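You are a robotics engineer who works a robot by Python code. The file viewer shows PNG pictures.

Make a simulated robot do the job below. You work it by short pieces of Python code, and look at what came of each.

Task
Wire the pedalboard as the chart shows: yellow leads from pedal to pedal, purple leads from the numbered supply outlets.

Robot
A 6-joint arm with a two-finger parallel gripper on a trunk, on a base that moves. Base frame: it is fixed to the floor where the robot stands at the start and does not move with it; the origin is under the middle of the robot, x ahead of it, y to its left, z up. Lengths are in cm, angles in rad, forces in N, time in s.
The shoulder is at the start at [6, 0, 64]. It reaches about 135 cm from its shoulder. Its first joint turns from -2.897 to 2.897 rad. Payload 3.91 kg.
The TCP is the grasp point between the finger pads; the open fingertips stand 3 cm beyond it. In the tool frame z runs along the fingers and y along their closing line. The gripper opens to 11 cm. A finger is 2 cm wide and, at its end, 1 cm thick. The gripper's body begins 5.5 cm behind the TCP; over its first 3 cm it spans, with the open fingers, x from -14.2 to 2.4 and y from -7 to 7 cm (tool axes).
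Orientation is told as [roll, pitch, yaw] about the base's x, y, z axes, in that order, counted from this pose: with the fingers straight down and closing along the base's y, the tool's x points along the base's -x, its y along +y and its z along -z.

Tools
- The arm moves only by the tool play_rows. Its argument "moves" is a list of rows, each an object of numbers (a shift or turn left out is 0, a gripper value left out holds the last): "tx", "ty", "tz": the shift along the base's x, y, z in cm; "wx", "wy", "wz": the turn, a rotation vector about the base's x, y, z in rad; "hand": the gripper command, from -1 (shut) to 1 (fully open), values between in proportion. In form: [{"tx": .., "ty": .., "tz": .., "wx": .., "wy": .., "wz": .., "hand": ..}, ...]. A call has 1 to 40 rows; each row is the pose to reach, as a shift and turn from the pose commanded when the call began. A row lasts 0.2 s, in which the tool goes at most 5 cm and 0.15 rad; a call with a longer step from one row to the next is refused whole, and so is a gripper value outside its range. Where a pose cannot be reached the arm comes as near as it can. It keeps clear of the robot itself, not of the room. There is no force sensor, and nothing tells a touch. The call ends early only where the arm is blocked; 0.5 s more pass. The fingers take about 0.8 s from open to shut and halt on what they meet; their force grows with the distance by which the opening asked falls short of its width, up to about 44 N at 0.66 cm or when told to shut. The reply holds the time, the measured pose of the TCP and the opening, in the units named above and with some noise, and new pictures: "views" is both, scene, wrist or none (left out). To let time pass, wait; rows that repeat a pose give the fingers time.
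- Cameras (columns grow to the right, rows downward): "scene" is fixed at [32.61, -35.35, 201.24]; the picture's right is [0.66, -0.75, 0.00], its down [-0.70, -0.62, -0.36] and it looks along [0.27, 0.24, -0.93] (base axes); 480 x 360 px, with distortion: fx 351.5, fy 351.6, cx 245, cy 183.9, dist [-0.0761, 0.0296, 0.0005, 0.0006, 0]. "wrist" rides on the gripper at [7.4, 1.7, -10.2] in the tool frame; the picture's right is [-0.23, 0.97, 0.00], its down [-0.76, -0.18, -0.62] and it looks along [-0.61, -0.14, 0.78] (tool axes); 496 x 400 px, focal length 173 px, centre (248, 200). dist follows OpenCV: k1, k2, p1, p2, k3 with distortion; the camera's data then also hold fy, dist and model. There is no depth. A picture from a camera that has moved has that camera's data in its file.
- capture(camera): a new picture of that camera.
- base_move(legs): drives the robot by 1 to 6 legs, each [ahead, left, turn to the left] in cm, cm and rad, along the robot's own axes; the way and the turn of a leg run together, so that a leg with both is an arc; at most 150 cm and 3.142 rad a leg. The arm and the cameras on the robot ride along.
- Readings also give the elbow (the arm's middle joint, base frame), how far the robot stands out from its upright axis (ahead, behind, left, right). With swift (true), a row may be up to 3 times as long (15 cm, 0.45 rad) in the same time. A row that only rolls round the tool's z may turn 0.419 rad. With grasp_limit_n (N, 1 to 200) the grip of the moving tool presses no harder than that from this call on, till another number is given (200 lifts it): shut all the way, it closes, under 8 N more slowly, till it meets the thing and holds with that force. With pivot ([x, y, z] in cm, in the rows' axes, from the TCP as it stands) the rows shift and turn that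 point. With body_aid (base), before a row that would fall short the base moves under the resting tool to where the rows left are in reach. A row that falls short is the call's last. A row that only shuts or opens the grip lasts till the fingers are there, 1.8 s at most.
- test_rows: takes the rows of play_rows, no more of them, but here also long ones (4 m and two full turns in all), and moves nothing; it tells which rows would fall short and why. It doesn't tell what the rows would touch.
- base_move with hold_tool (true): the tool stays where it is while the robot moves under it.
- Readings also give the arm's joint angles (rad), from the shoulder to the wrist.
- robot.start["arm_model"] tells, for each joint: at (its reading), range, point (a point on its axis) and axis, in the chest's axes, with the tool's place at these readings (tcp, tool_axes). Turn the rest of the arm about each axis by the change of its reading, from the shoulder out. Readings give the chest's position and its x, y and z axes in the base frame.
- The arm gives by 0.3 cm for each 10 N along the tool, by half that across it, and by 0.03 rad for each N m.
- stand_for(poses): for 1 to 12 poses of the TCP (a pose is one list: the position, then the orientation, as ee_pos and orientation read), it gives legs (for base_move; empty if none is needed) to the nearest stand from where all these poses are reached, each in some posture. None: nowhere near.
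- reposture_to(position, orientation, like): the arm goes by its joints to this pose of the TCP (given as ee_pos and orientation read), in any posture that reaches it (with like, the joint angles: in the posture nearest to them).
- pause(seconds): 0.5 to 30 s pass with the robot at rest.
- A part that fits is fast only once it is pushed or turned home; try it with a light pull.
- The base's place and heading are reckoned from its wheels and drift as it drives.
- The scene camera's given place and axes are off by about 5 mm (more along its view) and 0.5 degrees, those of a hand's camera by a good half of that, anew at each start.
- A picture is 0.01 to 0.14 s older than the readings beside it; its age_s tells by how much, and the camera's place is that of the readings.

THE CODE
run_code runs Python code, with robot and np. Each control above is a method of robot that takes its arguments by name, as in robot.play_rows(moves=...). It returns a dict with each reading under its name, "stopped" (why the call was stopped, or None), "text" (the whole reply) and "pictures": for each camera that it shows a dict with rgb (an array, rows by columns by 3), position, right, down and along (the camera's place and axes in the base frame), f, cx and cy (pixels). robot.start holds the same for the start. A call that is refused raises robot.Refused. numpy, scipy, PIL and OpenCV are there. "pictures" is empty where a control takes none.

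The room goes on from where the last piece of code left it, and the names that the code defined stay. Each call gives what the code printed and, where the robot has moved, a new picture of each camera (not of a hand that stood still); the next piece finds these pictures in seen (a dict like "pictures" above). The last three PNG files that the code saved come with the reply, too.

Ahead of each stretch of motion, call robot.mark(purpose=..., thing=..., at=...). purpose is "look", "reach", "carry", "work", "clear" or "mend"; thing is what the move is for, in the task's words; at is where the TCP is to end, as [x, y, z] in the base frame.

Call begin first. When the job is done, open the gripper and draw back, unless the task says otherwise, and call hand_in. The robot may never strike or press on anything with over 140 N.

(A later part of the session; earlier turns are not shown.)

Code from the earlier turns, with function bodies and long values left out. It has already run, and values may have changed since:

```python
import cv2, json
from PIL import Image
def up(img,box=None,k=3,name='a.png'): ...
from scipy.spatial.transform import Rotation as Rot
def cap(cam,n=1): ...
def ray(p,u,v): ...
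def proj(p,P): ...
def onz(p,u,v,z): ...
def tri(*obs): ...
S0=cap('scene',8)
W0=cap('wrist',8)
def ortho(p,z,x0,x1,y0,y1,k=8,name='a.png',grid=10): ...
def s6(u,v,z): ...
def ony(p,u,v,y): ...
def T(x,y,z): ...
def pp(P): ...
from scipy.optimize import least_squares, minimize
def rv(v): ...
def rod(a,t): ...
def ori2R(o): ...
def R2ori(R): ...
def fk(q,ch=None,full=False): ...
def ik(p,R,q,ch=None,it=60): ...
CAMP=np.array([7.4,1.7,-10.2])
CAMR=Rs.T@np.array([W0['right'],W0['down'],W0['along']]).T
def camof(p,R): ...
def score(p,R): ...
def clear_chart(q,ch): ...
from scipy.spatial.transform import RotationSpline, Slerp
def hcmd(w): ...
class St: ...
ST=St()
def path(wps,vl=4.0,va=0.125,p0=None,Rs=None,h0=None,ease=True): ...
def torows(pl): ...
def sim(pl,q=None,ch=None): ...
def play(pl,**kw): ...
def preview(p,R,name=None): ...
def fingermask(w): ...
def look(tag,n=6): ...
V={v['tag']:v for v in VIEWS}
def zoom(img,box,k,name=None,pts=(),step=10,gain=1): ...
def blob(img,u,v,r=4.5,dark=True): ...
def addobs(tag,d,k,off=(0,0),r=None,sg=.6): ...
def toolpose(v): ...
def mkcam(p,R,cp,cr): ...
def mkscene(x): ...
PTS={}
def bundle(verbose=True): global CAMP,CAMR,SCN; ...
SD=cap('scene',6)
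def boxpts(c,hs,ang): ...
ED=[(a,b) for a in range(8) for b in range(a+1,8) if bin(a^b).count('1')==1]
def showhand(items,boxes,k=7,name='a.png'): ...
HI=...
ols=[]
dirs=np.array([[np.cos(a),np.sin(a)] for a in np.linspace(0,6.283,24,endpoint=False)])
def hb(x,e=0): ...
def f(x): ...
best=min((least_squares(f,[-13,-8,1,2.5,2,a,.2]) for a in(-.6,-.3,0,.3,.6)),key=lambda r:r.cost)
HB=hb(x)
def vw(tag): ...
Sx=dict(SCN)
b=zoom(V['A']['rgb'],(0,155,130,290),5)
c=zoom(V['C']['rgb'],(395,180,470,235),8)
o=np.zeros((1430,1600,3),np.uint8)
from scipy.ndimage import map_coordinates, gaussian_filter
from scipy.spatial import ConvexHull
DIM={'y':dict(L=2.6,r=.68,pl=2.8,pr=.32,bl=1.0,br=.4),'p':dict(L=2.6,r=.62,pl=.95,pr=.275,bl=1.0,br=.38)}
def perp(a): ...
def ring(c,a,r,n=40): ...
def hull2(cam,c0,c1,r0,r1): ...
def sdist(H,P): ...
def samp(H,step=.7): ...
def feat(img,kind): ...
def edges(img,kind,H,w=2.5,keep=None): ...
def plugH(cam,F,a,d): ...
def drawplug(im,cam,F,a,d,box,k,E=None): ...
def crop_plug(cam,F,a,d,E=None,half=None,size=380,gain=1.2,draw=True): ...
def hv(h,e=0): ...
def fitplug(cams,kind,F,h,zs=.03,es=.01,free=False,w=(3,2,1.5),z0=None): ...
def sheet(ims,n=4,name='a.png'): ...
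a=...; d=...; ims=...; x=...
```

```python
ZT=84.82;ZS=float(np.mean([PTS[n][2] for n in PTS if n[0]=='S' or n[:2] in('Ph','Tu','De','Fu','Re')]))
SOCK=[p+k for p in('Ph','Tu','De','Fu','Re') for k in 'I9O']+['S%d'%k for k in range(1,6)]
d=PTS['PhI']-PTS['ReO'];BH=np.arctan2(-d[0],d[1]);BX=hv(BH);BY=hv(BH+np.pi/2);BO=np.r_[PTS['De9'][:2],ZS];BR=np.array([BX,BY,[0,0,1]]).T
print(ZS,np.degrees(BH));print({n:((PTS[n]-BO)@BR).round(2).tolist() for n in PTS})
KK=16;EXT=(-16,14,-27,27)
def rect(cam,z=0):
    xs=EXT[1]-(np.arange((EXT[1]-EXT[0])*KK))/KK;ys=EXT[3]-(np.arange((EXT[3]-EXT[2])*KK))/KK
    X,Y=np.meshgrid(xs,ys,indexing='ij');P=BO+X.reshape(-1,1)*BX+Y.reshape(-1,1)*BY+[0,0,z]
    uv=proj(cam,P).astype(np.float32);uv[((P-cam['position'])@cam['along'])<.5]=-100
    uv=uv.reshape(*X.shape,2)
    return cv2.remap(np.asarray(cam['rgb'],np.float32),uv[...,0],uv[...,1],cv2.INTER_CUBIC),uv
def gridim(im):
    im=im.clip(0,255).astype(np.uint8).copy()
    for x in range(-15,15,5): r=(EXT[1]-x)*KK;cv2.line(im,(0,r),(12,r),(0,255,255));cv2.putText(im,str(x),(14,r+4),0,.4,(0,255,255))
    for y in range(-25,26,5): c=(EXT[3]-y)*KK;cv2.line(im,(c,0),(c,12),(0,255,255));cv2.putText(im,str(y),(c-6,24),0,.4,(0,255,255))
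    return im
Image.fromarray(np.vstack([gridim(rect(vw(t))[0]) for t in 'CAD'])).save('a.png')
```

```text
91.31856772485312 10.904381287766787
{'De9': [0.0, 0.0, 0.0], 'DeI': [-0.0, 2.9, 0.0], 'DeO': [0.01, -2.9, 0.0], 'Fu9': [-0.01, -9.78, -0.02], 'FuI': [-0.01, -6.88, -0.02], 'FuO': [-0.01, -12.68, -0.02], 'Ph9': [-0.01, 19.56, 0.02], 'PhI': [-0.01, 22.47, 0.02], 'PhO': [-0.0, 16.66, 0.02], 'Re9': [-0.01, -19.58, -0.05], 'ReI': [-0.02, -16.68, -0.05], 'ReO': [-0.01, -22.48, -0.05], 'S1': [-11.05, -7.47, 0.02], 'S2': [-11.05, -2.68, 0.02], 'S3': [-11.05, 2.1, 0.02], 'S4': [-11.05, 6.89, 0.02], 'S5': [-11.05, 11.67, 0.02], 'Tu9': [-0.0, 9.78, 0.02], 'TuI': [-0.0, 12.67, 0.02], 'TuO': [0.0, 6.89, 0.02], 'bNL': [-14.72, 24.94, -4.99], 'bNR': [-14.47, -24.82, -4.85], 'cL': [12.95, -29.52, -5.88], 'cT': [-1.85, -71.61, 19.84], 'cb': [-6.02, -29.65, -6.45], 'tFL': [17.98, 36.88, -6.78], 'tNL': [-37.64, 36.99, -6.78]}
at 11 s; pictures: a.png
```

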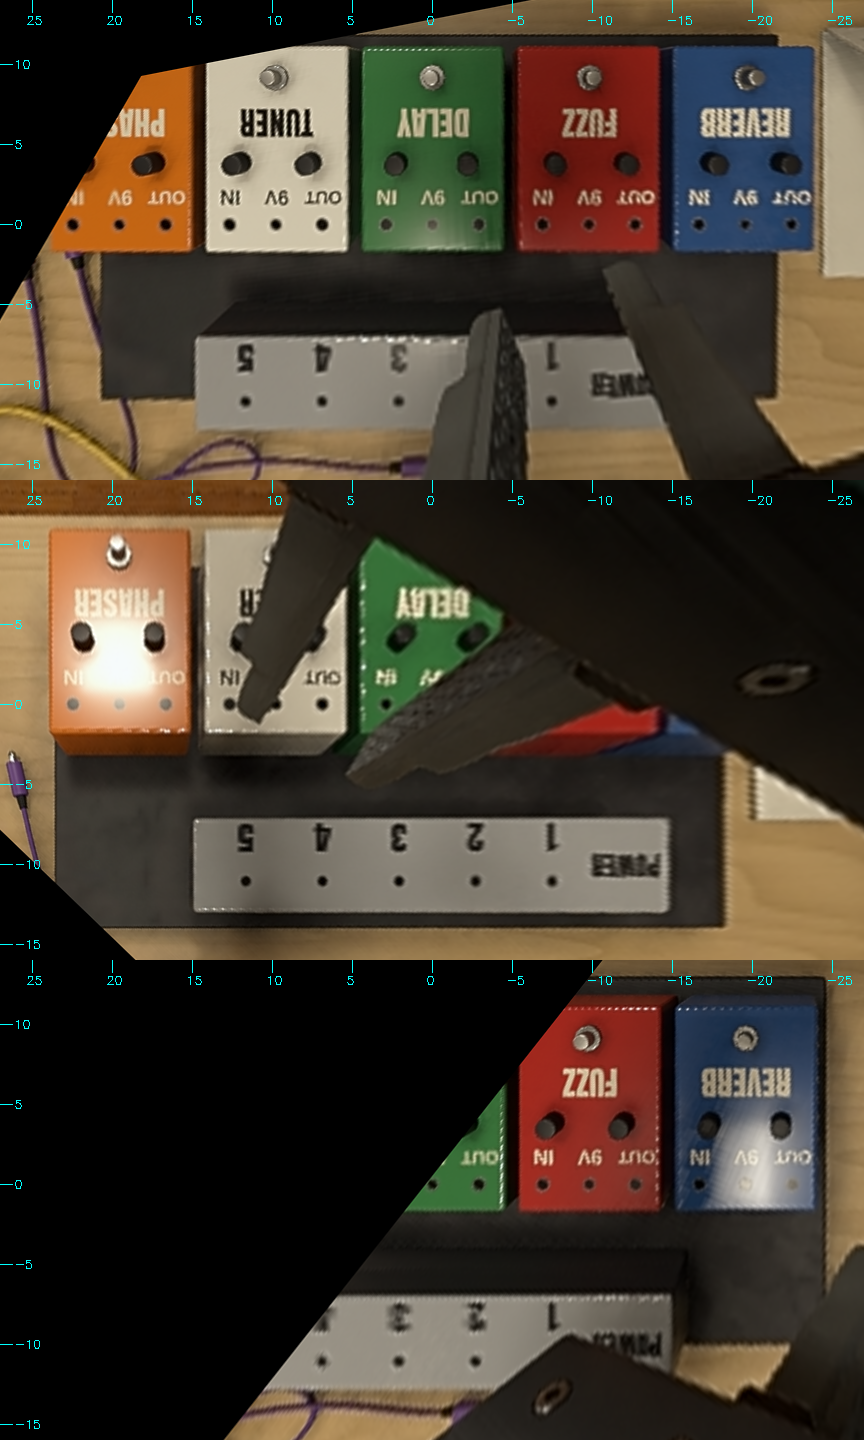

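```python
DIM['y'].update(L=2.5,r=.6,pl=2.75);DIM['p'].update(L=2.5,r=.6)
Z=np.array([0,0,1.])
def sdbox(P,lo,hi):
    lo=np.array(lo);hi=np.array(hi);q=np.abs(P-(lo+hi)/2)-(hi-lo)/2
    return np.linalg.norm(np.maximum(q,0),axis=1)+np.minimum(q.max(1),0)
def sdseg(P,a,b):
    t=np.clip((P-a)@(b-a)/((b-a)@(b-a)),0,1);return np.linalg.norm(P-a-t[:,None]*(b-a),axis=1)
PLUGGED={}
def obst(P):
    B=(P-BO)@BR;o={}
    o['table']=sdbox(B,(-37.7,-96,-60),(18,37,ZT-ZS))
    o['board']=sdbox(B,(-14.7,-25,-7),(12.6,25,-5))
    o['supply']=sdbox(B,(-13,-14.9,-6),(-7,14.9,0))
    o['pedals']=sdbox(B,(-1.75,-24,-6),(11.1,24,0))
    o['knobs']=np.minimum(sdbox(B,(3.1,-23,0),(4.6,23,1.4)),sdbox(B,(8.4,-21,0),(10,21,1.4)))
    u=np.array([-14.8,0,26.]);u/=np.linalg.norm(u);n=np.array([u[2],0,-u[0]]);D=B-[12.95,0,-6.3]
    C=np.stack([D@u,B[:,1],D@n],1);o['chart']=sdbox(C,(0,-71.8,-.4),(30.2,-29.4,.2))
    g=np.array([-6,0,-6.3]);gt=np.array([12.95,0,-6.3])+u*20.5;gu=(gt-g)/np.linalg.norm(gt-g);gn=np.array([-gu[2],0,gu[0]])
    o['gusset']=np.maximum(np.maximum((B-g)@gn,C[:,2]),np.minimum(np.abs(B[:,1]+37.5),np.abs(B[:,1]+62.5))-.5)
    for n_ in PLUGGED: o['plug'+n_]=sdseg(P,PTS[n_],PTS[n_]+Z*2.9)-.6
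    return o
def handpts(w):
    P=[];N=[]
    def add(name,pts,r):
        for p in pts: P.append([*p,r]);N.append(name)
    for sg in(1,-1):
        add('tip',[(x,sg*(w/2+t),z) for x in(-1,0,1) for z in(3,2,.9) for t in(0,.5,1)],0)
        add('finger',[(x,sg*(w/2+t),z) for x in(-1,1) for z,tt in((.6,1.6),(-1,1.8),(-3,2),(-5.5,2.2)) for t in(0,tt)],0)
    add('palm',[(x,y,z) for x in(-2.4,2.4) for y in(-7,-3.5,0,3.5,7) for z in(-5.8,-8.5,-11)],0)
    add('housing',[HB[a]+(HB[b]-HB[a])*t for a,b in ED for t in(0,.5,1)],.5)
    add('bracket',[(-9,-1.7,-13),(-6,-1.1,-14.5)],1.5)
    add('camera',[CAMP-CAMR[:,2]*1.2,(5,1.2,-13.5)],1.8)
    add('wrist',[(0,0,-14)],4.2);add('wrist',[(0,0,-20.5)],6.3)
    return np.array(P),np.array(N)
def clearance(pl,qs=None,skip=(),w=None):
    best={}
    for i,(p,R,h) in enumerate(pl):
        HP,HN=handpts(w or max((h+1)*5.5,1.1));P=p+HP[:,:3]@R.T;rad=HP[:,3];N=HN
        if qs is not None:
            pts=fk(qs[i],None,True)[2];A=np.array([pts[1]+(pts[2]-pts[1])*t for t in np.linspace(0,1,10)]+[pts[2]+(pts[4]-pts[2])*t for t in np.linspace(0,1,12)])
            P=np.vstack([P,A]);rad=np.r_[rad,[7]*10,[5.5]*12];N=np.r_[N,['upper']*10,['fore']*12]
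        for k,d in obst(P).items():
            if k in skip: continue
            d=d-rad
            for nm in set(N):
                m=d[N==nm].min()
                if m<best.get((nm,k),(9e9,))[0]: best[(nm,k)]=(m,i)
    return sorted([(round(float(v[0]),2),str(k[0]),k[1],v[1]) for k,v in best.items()])
def Rpick(h,th):
    a=hv(h);z=np.cos(th)*a-np.sin(th)*Z;x=-np.sin(th)*a-np.cos(th)*Z;return np.array([x,np.cross(z,x),z]).T
def Rins(psi,th):
    a=hv(psi);z=np.sin(th)*a-np.cos(th)*Z;x=np.cos(th)*a+np.sin(th)*Z;return np.array([x,np.cross(z,x),z]).T
def at(th): return np.array([-np.sin(th),0,np.cos(th)])
def nt(th): return np.array([-np.cos(th),0,-np.sin(th)])
C1=np.array([1,0,3.])
def Ft_nom(th,hh=.55): return C1+hh*nt(th)+(2*np.sin(th)+.3)*at(th)
def pickpose(F,h,th,hh=.55): R=Rpick(h,th);return np.array(F)-R@Ft_nom(th,hh),R
def inspose(sock,psi,th,Ft,up=0): R=Rins(psi,th);return PTS[sock]+Z*up-R@Ft,R
def check(pl,skip=(),n=5,w=None):
    qs,es=sim(pl);print(len(pl),'rows; ik err',es.max().round(2),'q end',qs[-1],'max|q5|,|q6|,|q7|',np.abs(qs[:,4:]).max(0),'max dq',np.abs(np.diff(np.vstack([ST.q,qs]),axis=0)).max().round(2))
    print(clearance(pl,qs,skip,w)[:n]);t=robot.test_rows(moves=torows(pl[:40]))['text'];print(t);return 'every row' in t and es.max()<.5
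for t in 'ACD': print(toolpose(V[t])[0]-V[t]['cmd'][0],np.degrees(Rot.from_matrix(toolpose(V[t])[1]@V[t]['cmd'][1].T).as_rotvec()))
r_=np.radians
cams=[vw('S'),vw('A'),vw('start')]
F,a,d,Es,x=fitplug(cams,'y',np.array([77.6,-34.4,ZT+.6]),r_(-49),w=(2,1.5));print(F,np.degrees(x[3]))
sheet([crop_plug(c,F,a,d,E[0]) for c,E in zip(cams,Es)],3)
TH=r_(41);FA,HA=F,x[3]
p,R=pickpose(FA,HA,TH);hov=(p+Z*3.2-hv(HA)*1.0,R,hcmd(2.8))
pl=path([(np.array([84,-6,109.]),ori2R([.2,-.15,-2.45])),(np.array([73,-18,103.]),Rpick(r_(-85),r_(70))),hov]);check(pl)
```

```text
[-0.04  0.07  0.15] [-0.03  0.13  0.07]
[-0.2  -0.13  0.03] [-0.1  -0.11  0.04]
[-0.21  0.01  0.06] [0.03 0.13 0.17]
[ 77.55 -34.87  85.41] -57.461706573514114
19 rows; ik err 0.0 q end [ 0.29  0.12  0.    1.87 -0.93  0.66  1.33] max|q5|,|q6|,|q7| [0.93 1.75 2.66] max dq 0.15
[(3.24, 'tip', 'table', 18), (4.06, 'tip', 'chart', 1), (4.82, 'finger', 'table', 18), (5.23, 'finger', 'chart', 2), (5.52, 'palm', 'chart', 8)]
every row is in reach
at 11 s; pictures: scene, wrist, a.png
```

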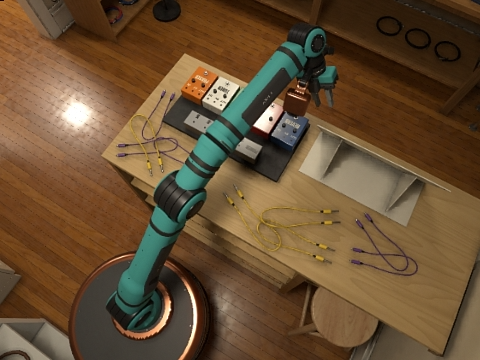

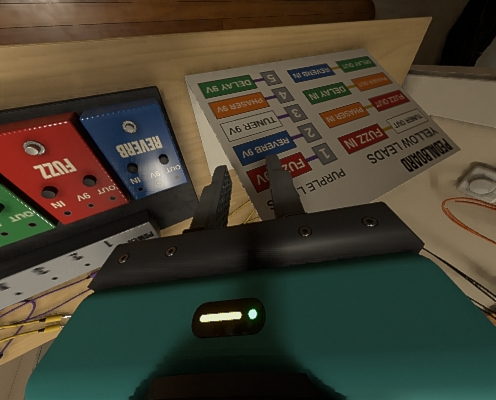

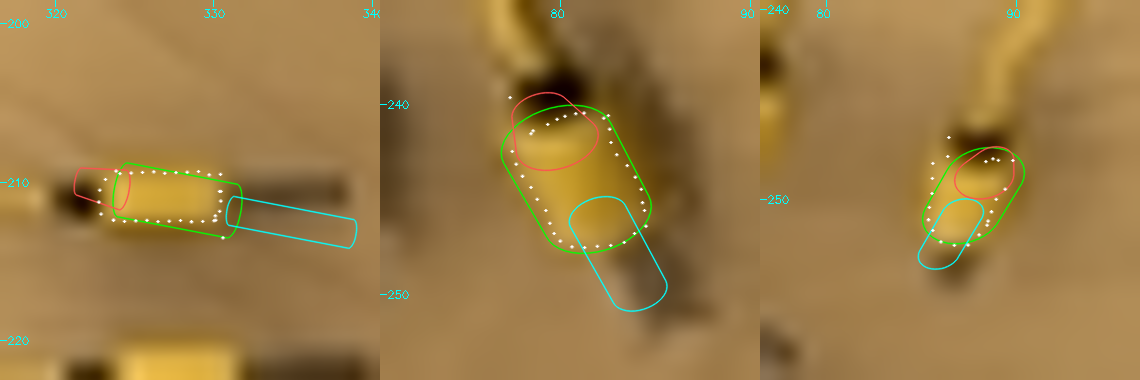

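```python
def fromscene(b,t,kind,z=None):
    d=DIM[kind];z=z or ZT+.6;B=onz(SCN,*b,z);T_=onz(SCN,*t,z);a=(T_-B)/np.linalg.norm(T_-B);tot=d['bl']+d['L']+d['pl']
    F=(B+T_)/2+a*(tot/2-d['pl']);print('len',np.linalg.norm(T_-B).round(2),'of',tot,'F',F,'heading',np.degrees(np.arctan2(a[1],a[0])).round(1));return F,np.arctan2(a[1],a[0])
def look(tag,n=6):
    w=cap('wrist',n); w['tag']=tag; w['read']={k:v for k,v in ST.last.items() if k!='pictures'}; w['cmd']=(ST.p.copy(),ST.R.copy()); V[tag]=w
    w['tp']=toolpose(w);w['cam']=mkcam(*w['tp'],CAMP,CAMR);return vw(tag)
def scene(n=5):
    c=dict(SCN);c['rgb']=cap('scene',n)['rgb'];return c
FA,HA=fromscene((320.2,211.1),(338.6,210.6),'y')
p,R=pickpose(FA,HA,TH);hov=(p+Z*3.2-hv(HA)*1.0,R,hcmd(2.8))
pl=path([(np.array([84,-5,109.]),ori2R([.2,-.15,-2.45])),(np.array([72,-18,103.]),Rpick(r_(-80),r_(70))),hov])
if check(pl):
    robot.mark(purpose='reach',thing='yellow lead for DELAY OUT to REVERB IN, first plug',at=p.tolist())
    play(pl);c=look('y3a_h')
    F,a,d,Es,x=fitplug([c],'y',FA,HA,w=(4,2.5,1.5));print(F,np.degrees(x[3]))
    sheet([crop_plug(c,F,a,d,Es[0][0],size=700),crop_plug(c,F,a,d,size=700,draw=False)],2)
    zoom(c['rgb'],(0,0,496,260),3,'b.png',step=20)
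```

```text
len 6.43 of 6.25 F [ 77.69 -34.49  85.42] heading -47.3
20 rows; ik err 0.0 q end [ 0.33  0.09  0.    1.91 -0.84  0.51  1.11] max|q5|,|q6|,|q7| [0.84 1.75 2.66] max dq 0.16
[(3.25, 'tip', 'table', 19), (4.42, 'tip', 'chart', 1), (4.82, 'finger', 'table', 19), (5.57, 'camera', 'table', 19), (5.75, 'finger', 'chart', 1)]
every row is in reach
t 15.2 pos [74.67, -31.57, 90.98] err [-0.16 -0.18  0.19] rot err(deg) [-0.04  0.06  0.07] grip 2.88 q [ 0.33  0.08  0.    1.91 -0.83  0.5   1.1 ] stopped None
[ 77.42 -34.16  85.96] -47.744000194292525
at 15 s; pictures: scene, wrist, a.png, b.png
```

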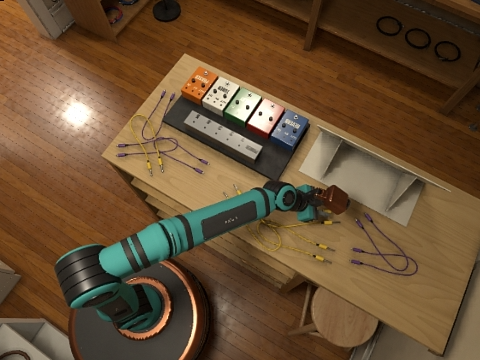

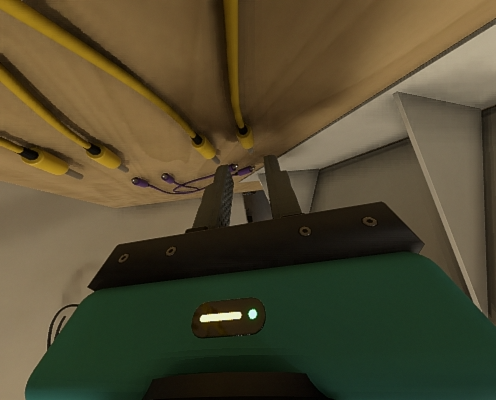

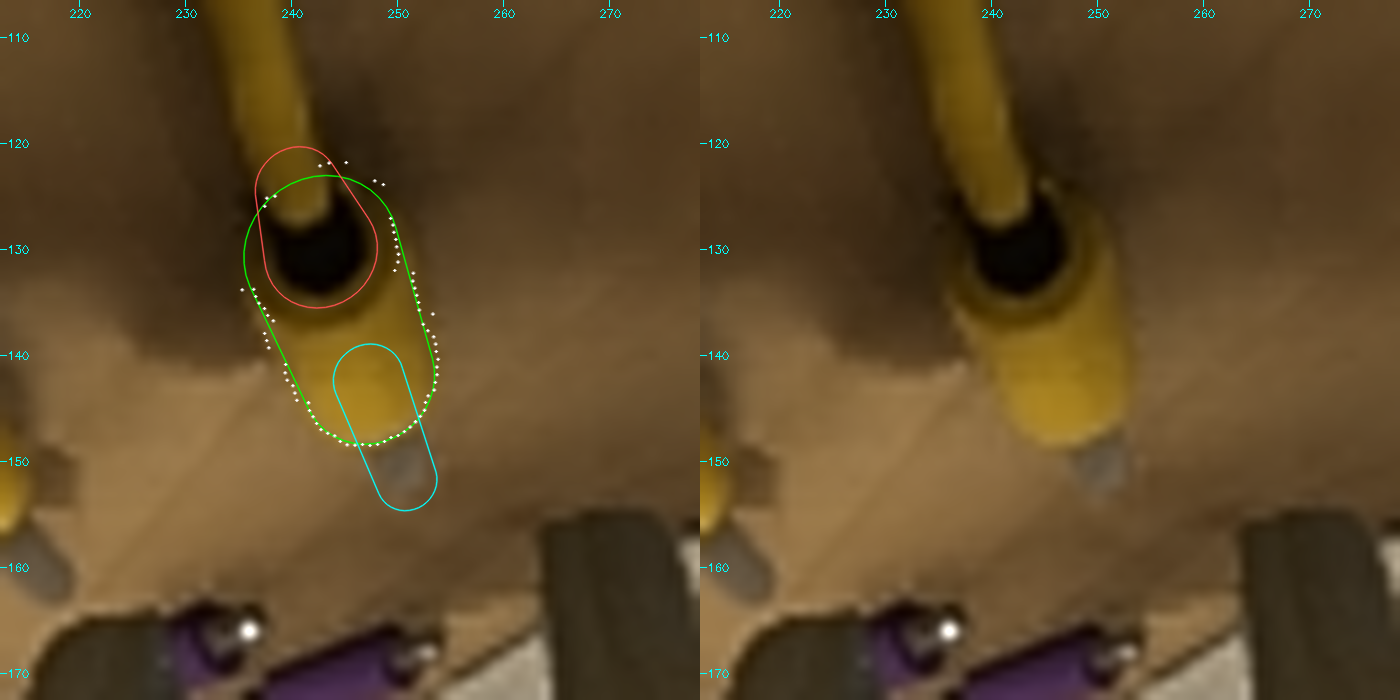

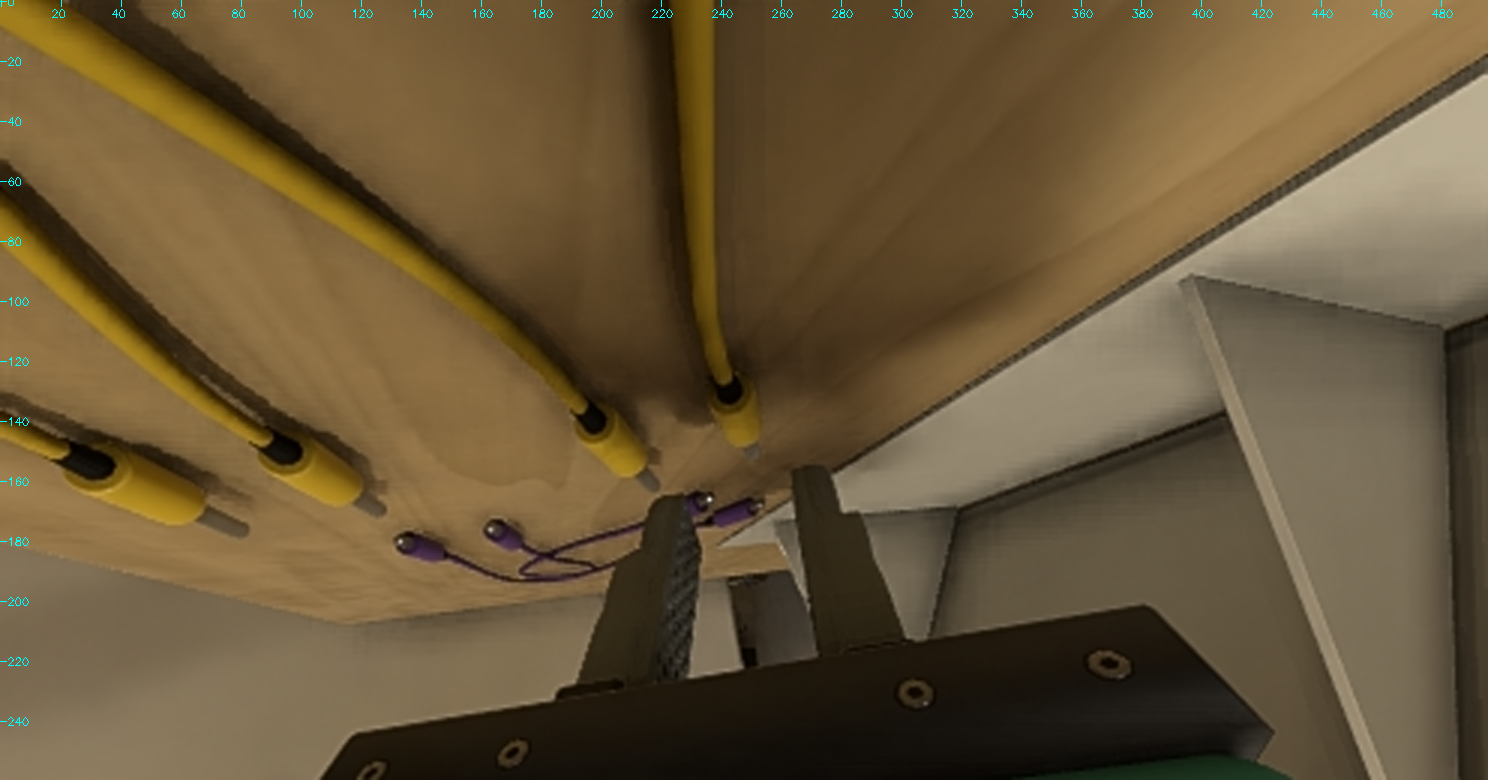

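```python
def rob(r): return np.sign(r)*np.sqrt(2*(np.sqrt(1+r*r)-1))
def fitplug(cams,kind,F,h,zs=.03,es=.01,free=False,w=(3,2,1.5),z0=None,e0=0):
    d=dict(DIM[kind]);z0=F[2] if z0 is None else z0;x=np.r_[F,h,e0,d['L'],d['r']]
    def un(x): dd=dict(d);dd.update(L=x[5],r=x[6]);return x[:3],hv(x[3],x[4]),dd
    for ww in w:
        Es=[edges(c['rgb'],kind,plugH(c,*un(x)),ww if 'dist' not in c else min(ww,1.5)) for c in cams]
        def f(x):
            r=[rob(sdist(plugH(c,*un(x)),E)/.4)*wt*(.5 if 'dist' not in c else .4) for c,(E,wt) in zip(cams,Es) if len(E)]
            return np.concatenate(r+[np.array([(x[2]-z0)/zs,(x[4]-e0)/es,(x[5]-d['L'])/(1 if free else .002),(x[6]-d['r'])/(1 if free else .002)])])
        sol=least_squares(f,x);x=sol.x
    return un(x)+(Es,x)
c=vw('y3a_h');ims=[]
for kind,b,t in [('y',(320.2,211.1),(338.6,210.6)),('y',(321,222.6),(340,222)),('y',(316,243.8),(334.5,250)),('y',(313,255.3),(331.5,262.5))]:
    F,h=fromscene(b,t,kind);cams=[c,vw('S')]
    F,a,d,Es,x=fitplug(cams,kind,F,h,zs=1,es=.03,free=True,w=(5,3,2,1.5));print('   ',F,np.degrees(x[3:5]),d['L'].round(3),d['r'].round(3))
    ims+=[crop_plug(cc,F,a,d,E[0]) for cc,E in zip(cams,Es)]
for b,t in [((363,218),(359.5,208)),((363.5,227.5),(355.7,218.5)),((363.5,251.5),(351,248.5)),((363,263),(350,260.5))]:
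    pass
sheet(ims)
zoom(S0['rgb'],(290,140,440,280),9,'b.png');
```

```text
len 6.43 of 6.25 F [ 77.69 -34.49  85.42] heading -47.3
    [ 77.58 -34.38  85.83] [-47.73   0.82] 2.521 0.624
len 6.57 of 6.25 F [ 74.65 -37.21  85.42] heading -47.1
    [ 75.1  -38.12  85.57] [-53.24   0.49] 3.478 0.676
len 6.42 of 6.25 F [ 66.56 -41.    85.42] heading -68.0
    [ 66.68 -41.16  85.67] [-72.5    0.83] 2.744 0.669
len 6.44 of 6.25 F [ 62.69 -42.66  85.42] heading -70.7
    [ 62.66 -43.35  85.56] [-79.53   1.04] 3.369 0.695
at 15 s; pictures: a.png, b.png
```

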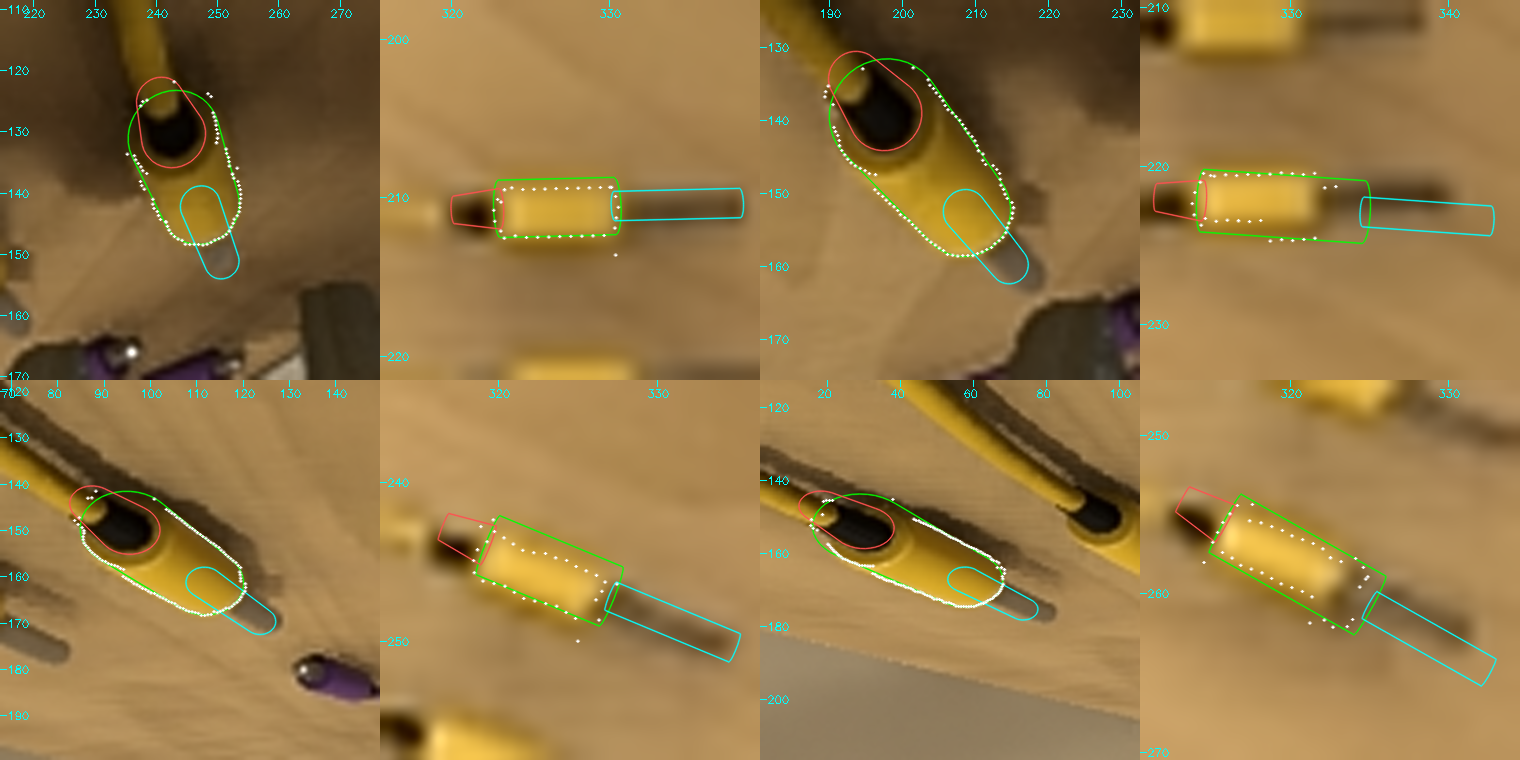

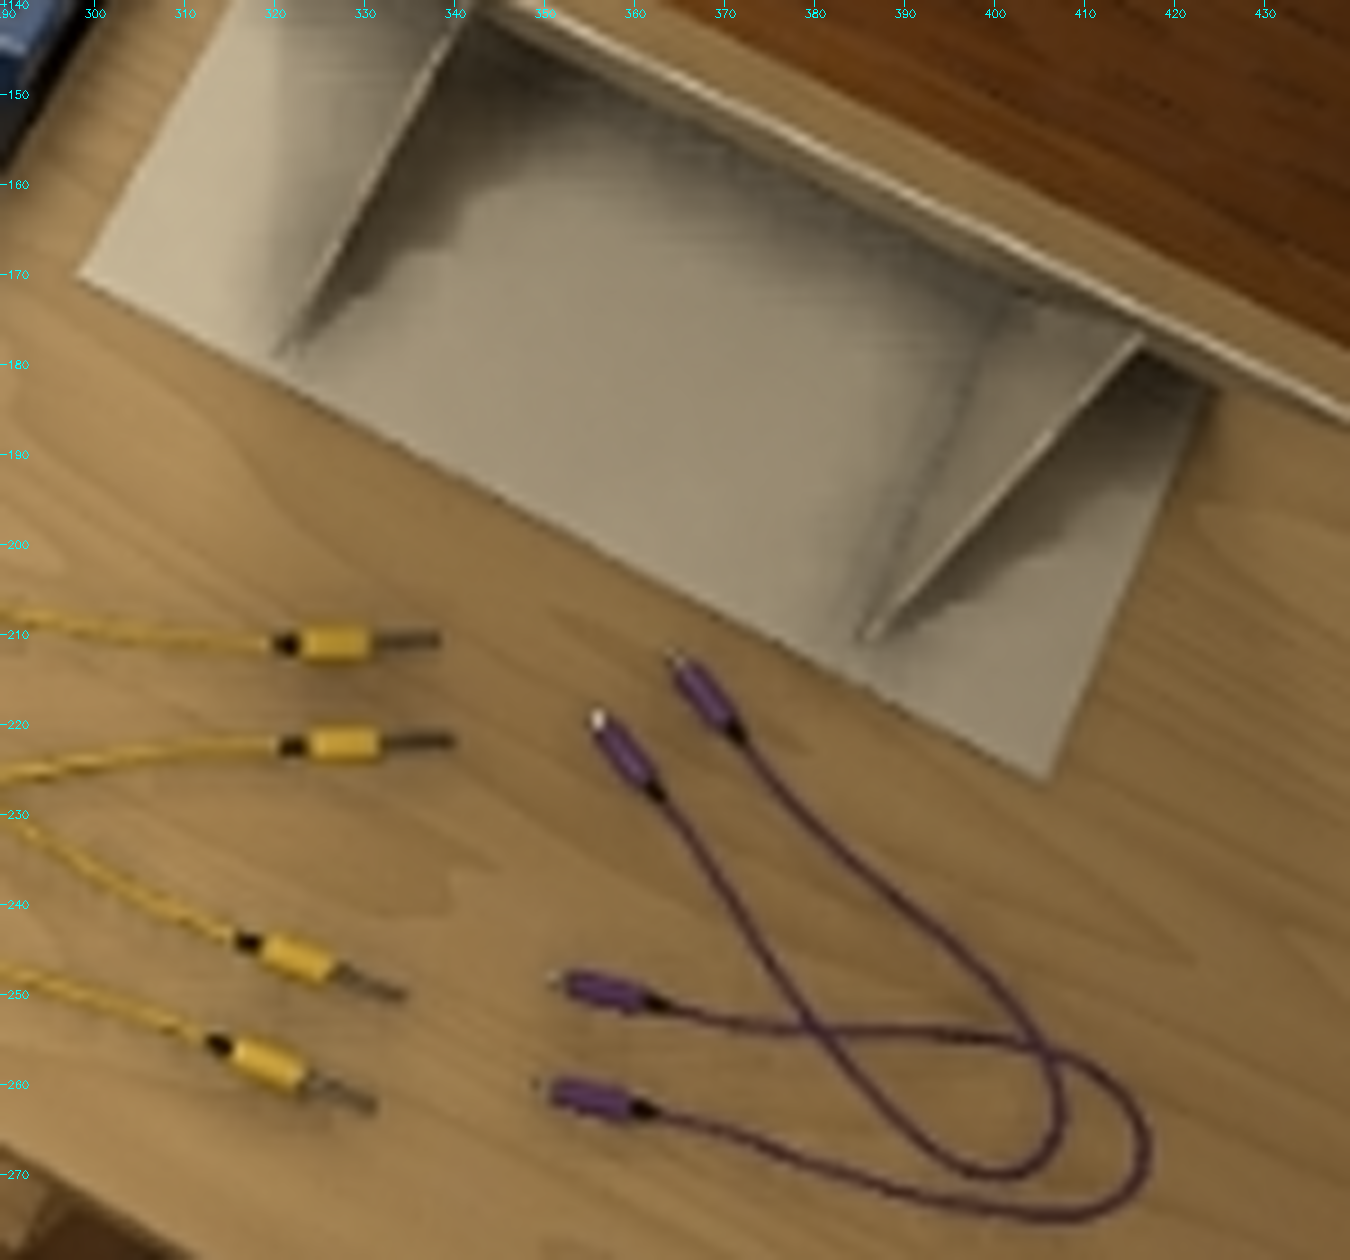

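```python
def offs(tag):
    v=V[tag];p,R=v['tp'];return p-v['cmd'][0],Rot.from_matrix(R@v['cmd'][1].T).as_rotvec()
print(offs('y3a_h'))
OFF=np.array([-.15,-.1,.13])
FA=np.array([77.56,-34.36,85.75]);HA=r_(-47.6)
p,R=pickpose(FA,HA,TH)
pl=path([(p-OFF,R)],vl=1.6)
play(pl);c=look('y3a_g')
def intool(c):
    t=mkcam(np.zeros(3),np.eye(3),CAMP,CAMR);t['rgb']=c['rgb'];return t
d=DIM['y']
sheet([crop_plug(c,FA,hv(HA),d,half=32,size=750,gain=2),crop_plug(c,FA,hv(HA),d,half=32,size=750,gain=2,draw=False)],2)
print(offs('y3a_g'))
```

```text
(array([-0.2 , -0.14,  0.16]), array([-0.,  0.,  0.]))
t 16.3 pos [75.35, -31.98, 88.0] err [-0.19 -0.1   0.21] rot err(deg) [-0.09  0.12  0.27] grip 2.88 q [ 0.34  0.11  0.    1.93 -0.91  0.47  1.19] stopped None
(array([-0.19, -0.13,  0.24]), array([-0.  ,  0.  ,  0.01]))
at 16 s; pictures: scene, wrist, a.png
```

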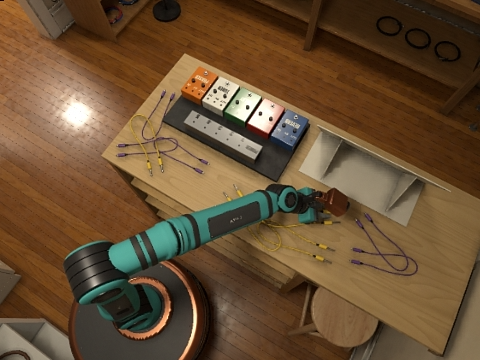

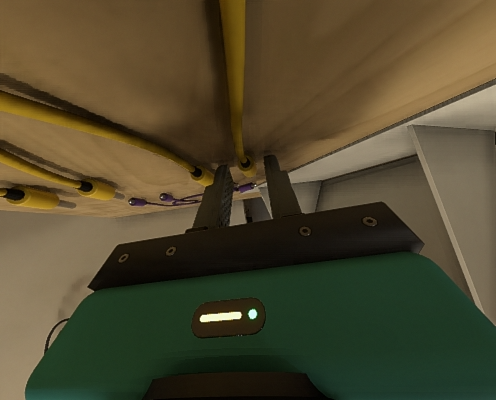

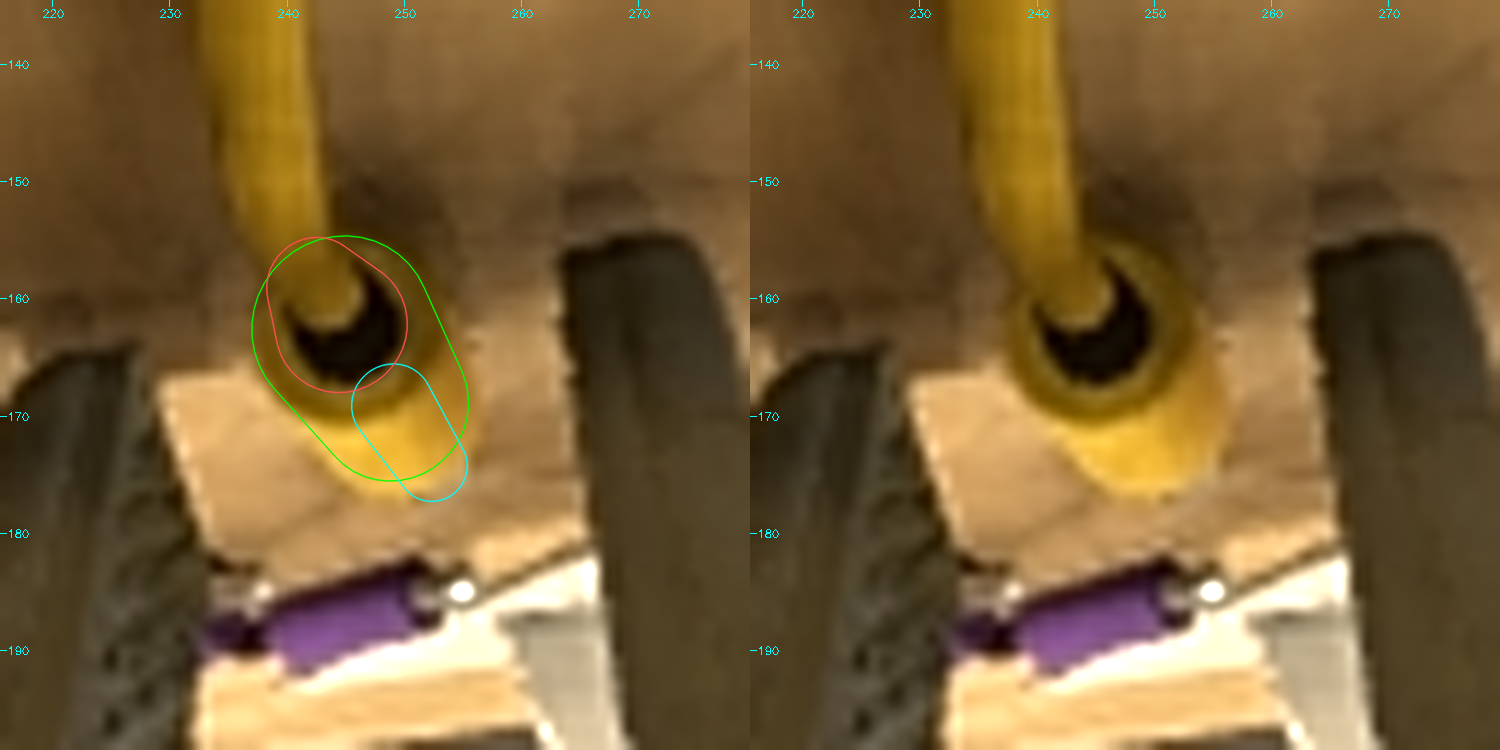

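```python
DIM['y'].update(L=2.6,r=.65,br=.36);ims=[]
cams=[vw('y3a_h'),vw('y3a_g')]
for kind,b,t in [('y',(320.2,211.1),(338.6,210.6)),('y',(316,243.8),(334.5,250)),('y',(313,255.3),(331.5,262.5))]:
    F,h=fromscene(b,t,kind,85.75);cs=cams+[vw('S')]
    F,a,d,Es,x=fitplug(cs,kind,F,h,zs=1,es=.03,free=True,w=(3,2,1.5));print('   ',F,np.degrees(x[3:5]),d['L'].round(3),d['r'].round(3))
    ims+=[crop_plug(cc,F,a,d,E[0],gain=1.6,size=450) for cc,E in zip(cs,Es)]
sheet(ims,3)
# bench height from the wood grain
def planescore(c1,c2,box,zs):
    out=[]
    for z in zs:
        A=[ortho(c,z,*box,12,None,0).astype(np.float32).mean(2) for c in(c1,c2)]
        A=[np.log(gaussian_filter(a,1.5)+1)-np.log(gaussian_filter(a,7)+1) for a in A];out.append(np.corrcoef(A[0][8:-8,8:-8].ravel(),A[1][8:-8,8:-8].ravel())[0,1])
    return np.array(out)
zs=np.arange(84.4,85.75,.1);print(zs)
print(planescore(cams[0],cams[1],(72,80,-27,-21),zs))
print(planescore(vw('A'),vw('start'),(50,57,2,16),zs))
print(planescore(vw('C'),vw('D'),(99,103,-10,5),zs))
print(planescore(vw('A'),vw('S'),(79,91,43,49),zs))
```

```text
len 6.42 of 6.35 F [ 77.6  -34.53  85.75] heading -47.3
    [ 77.57 -34.36  85.83] [-48.03   1.02] 2.51 0.636
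len 6.4 of 6.35 F [ 66.48 -41.03  85.75] heading -68.0
    [ 66.7  -40.87  85.8 ] [-71.24   2.82] 2.746 0.668
len 6.42 of 6.35 F [ 62.63 -42.69  85.75] heading -70.7
    [ 62.9  -42.37  85.88] [-75.41   4.1 ] 2.891 0.675
[84.4 84.5 84.6 84.7 84.8 84.9 85.  85.1 85.2 85.3 85.4 85.5 85.6 85.7]
[-0.2  -0.2  -0.19 -0.18 -0.17 -0.17 -0.16 -0.15 -0.14 -0.14 -0.14 -0.13 -0.13 -0.13]
[-0.01 -0.01 -0.01 -0.01 -0.01 -0.01 -0.01 -0.01 -0.02 -0.01 -0.01 -0.01 -0.01 -0.02]
[0.03 0.04 0.05 0.05 0.05 0.06 0.06 0.06 0.06 0.07 0.07 0.07 0.07 0.07]
[0.78 0.79 0.81 0.82 0.83 0.83 0.83 0.83 0.84 0.83 0.83 0.83 0.82 0.82]
at 16 s; pictures: a.png
```

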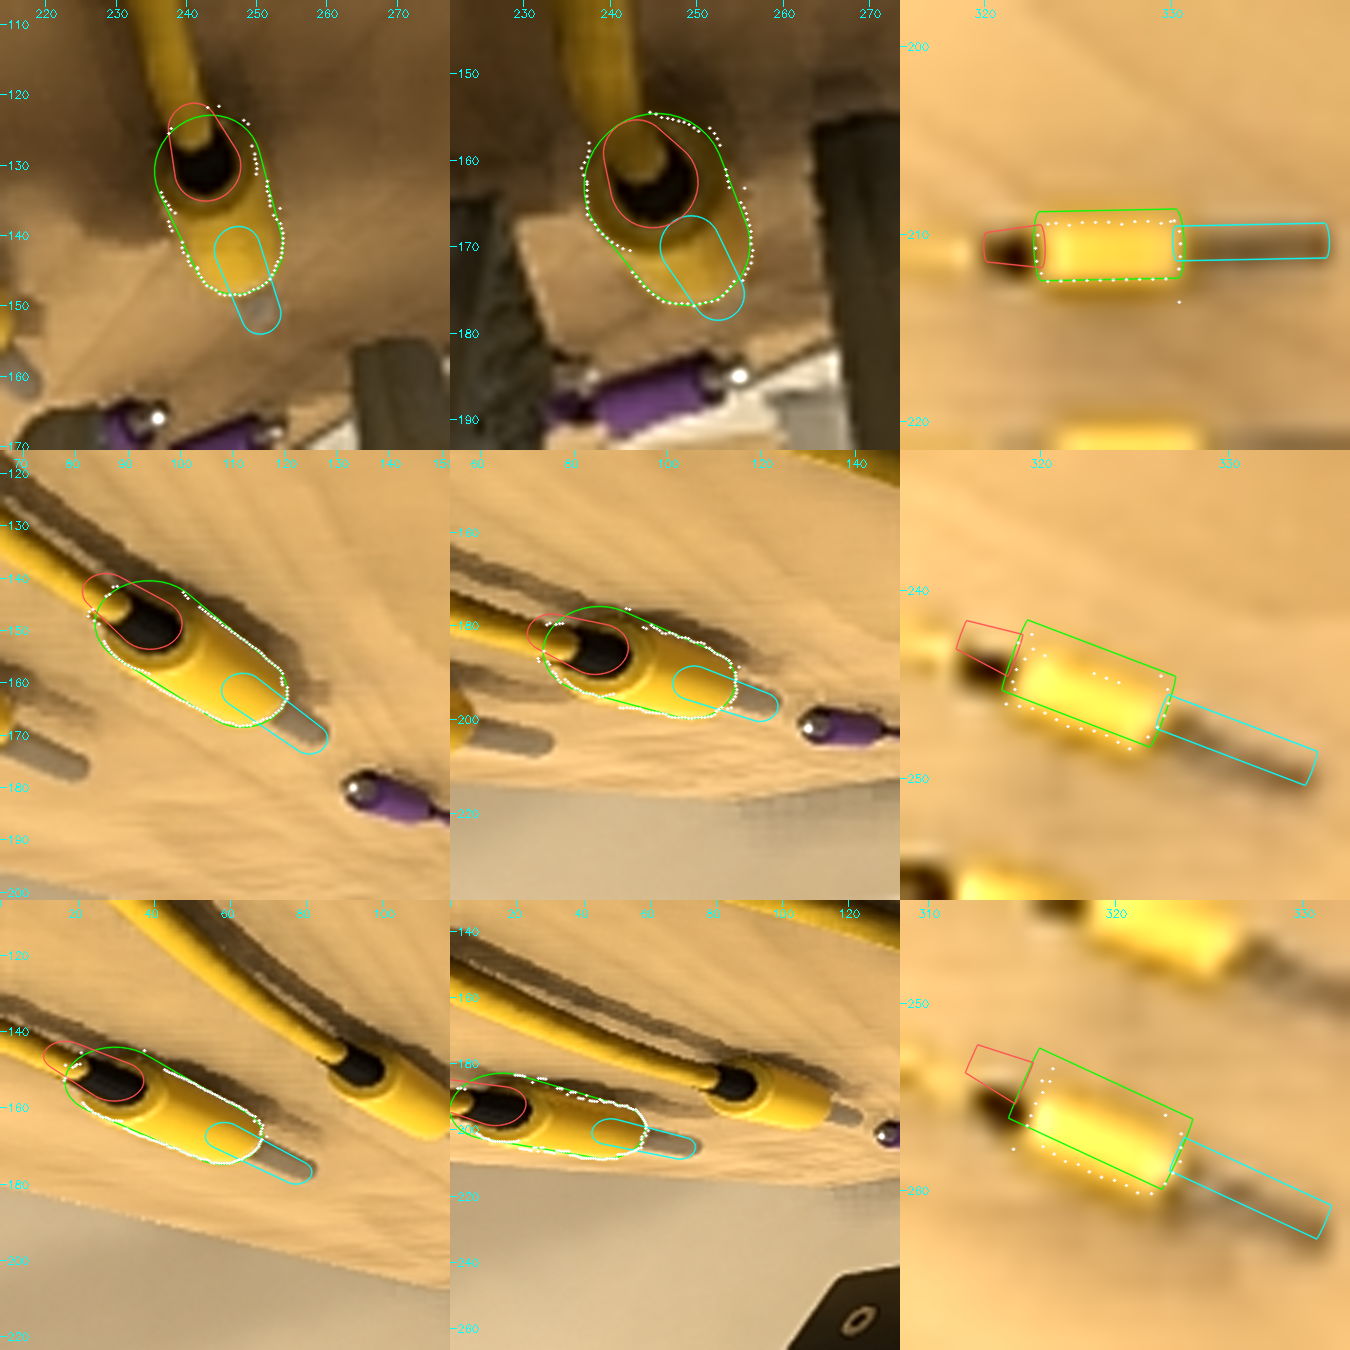

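```python
ZT=85.13;ZP=85.78
p=ST.p+np.array([.03,.02,-.13])
play([(p,ST.R,ST.h),(p,ST.R,-1.0)]);c=look('y3a_c')
def fithand(cs,kind,Ft,th,w=(2.5,1.5),prior=(.15,.3,.06),ys=(.03,.012)):
    """plug pose in the tool frame; prior = sigma across, along, angle"""
    d=DIM[kind];cs=[intool(c) for c in cs]
    def un(x): t=th+x[2];a=at(t)+np.array([0,x[4],0]);return Ft+x[0]*nt(th)+x[1]*at(th)+np.array([0,x[3],0]),a/np.linalg.norm(a),d
    x=np.zeros(5)
    for ww in w:
        Es=[edges(c['rgb'],kind,plugH(c,*un(x)),ww) for c in cs]
        def f(x):
            return np.concatenate([rob(sdist(plugH(c,*un(x)),E)/.4)*wt*.5 for c,(E,wt) in zip(cs,Es) if len(E)]+[x/np.array([*prior,*ys])])
        x=least_squares(f,x).x
    F,a,_=un(x);dd=F-C1;t=th+x[2]
    print('in hand: theta',np.degrees(t).round(1),'h',(dd@nt(t)).round(3),'s',(dd@at(t)).round(3),'y',F[1].round(3),'yaw',np.degrees(x[4]).round(1),'tip',F+a*d['pl'])
    return F,a,t,Es
def showhandplug(cs,kind,F,a,Es=None,name='a.png',gain=1.7):
    ims=[]
    for i,c in enumerate(cs): ims+=[crop_plug(intool(c),F,a,DIM[kind],Es[i][0] if Es else None,half=26,size=600,gain=gain),crop_plug(intool(c),F,a,DIM[kind],half=26,size=600,gain=gain,draw=False)]
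    sheet(ims,2,name)
pm,Rm=V['y3a_c']['tp'];Ft0=Rm.T@(np.array([77.57,-34.36,85.8])-pm);print(Ft0,Ft_nom(TH,.6),'C1 z',(pm+Rm@C1)[2])
Ft,aT,th,Es=fithand([c],'y',Ft_nom(TH,.6),TH,prior=(.15,.1,.04));showhandplug([c],'y',Ft,aT,Es)
```

```text
t 16.9 pos [75.38, -32.08, 87.79] err [-0.19 -0.22  0.13] rot err(deg) [-0.05  0.16 -0.07] grip 1.23 q [ 0.34  0.11  0.    1.93 -0.92  0.48  1.2 ] stopped None
[-0.63  0.11  3.82] [-0.51  0.    3.82] C1 z 85.11286326484398
in hand: theta 41.1 h 0.621 s 1.611 y -0.022 yaw -0.2 tip [-2.33 -0.03  5.88]
at 17 s; pictures: scene, wrist, a.png
```

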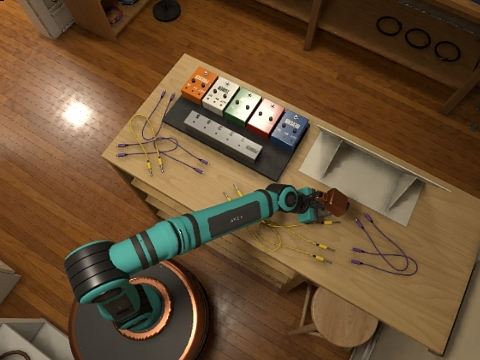

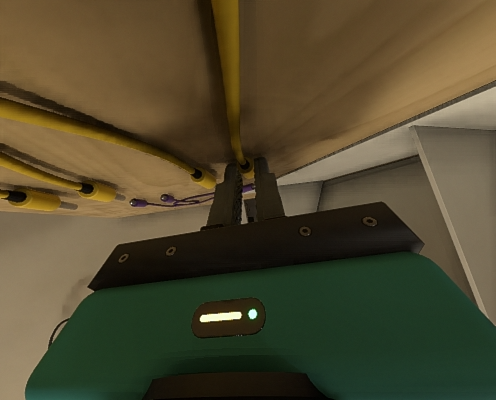

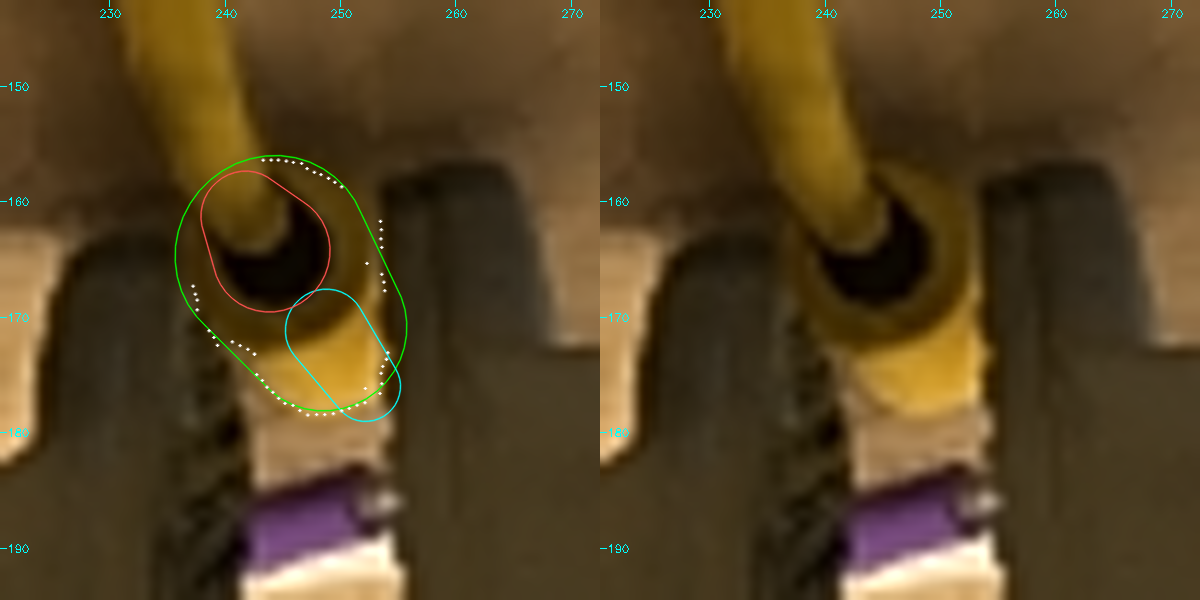

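```python
def mid(Ra,Rb,t): return Slerp([0,1],Rot.from_matrix([Ra,Rb]))(t).as_matrix()
def viaF(P,R,Ft): return (np.array(P,float)-R@Ft,R)
Ft=Ft_nom(TH,.63);REF=V['y3a_c']
ph,Rh=inspose('ReI',r_(13),TH,Ft,2.75+1.3);ph=ph-OFF
F0=ST.p+ST.R@Ft
pl=path([viaF(F0+[-1,1,4],mid(ST.R,Rh,.04),Ft),viaF([78,-22,98],mid(ST.R,Rh,.42),Ft),viaF([84.5,-6,98.5],mid(ST.R,Rh,.9),Ft),(ph,Rh)],vl=3.5,va=.12)
if check(pl):
    robot.mark(purpose='carry',thing='yellow plug into REVERB IN',at=(ph-Z*4.05).tolist())
    play(pl);c=look('y3a_i');sc=scene()
    showhandplug([vw('y3a_c'),c],'y',Ft,at(TH));zoom(c['rgb'],(0,0,496,260),3,'b.png',step=20,pts=[tuple(proj(c,PTS[n])[0]) for n in SOCK]);zoom(sc['rgb'],(170,70,390,280),6,'c.png')
```

```text
22 rows; ik err 0.0 q end [0.09 0.11 0.   1.7  0.34 0.67 2.63] max|q5|,|q6|,|q7| [0.84 0.98 2.63] max dq 0.13
[(1.55, 'tip', 'table', 0), (3.13, 'finger', 'table', 0), (3.3, 'palm', 'chart', 15), (3.84, 'housing', 'supply', 21), (4.15, 'camera', 'table', 0)]
every row is in reach
t 21.9 pos [83.98, -3.21, 98.52] err [-0.24 -0.16  0.11] rot err(deg) [ 0.15  0.13 -0.04] grip 1.23 q [0.1  0.1  0.   1.7  0.34 0.68 2.62] stopped None
at 22 s; pictures: scene, wrist, a.png, b.png, c.png
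```

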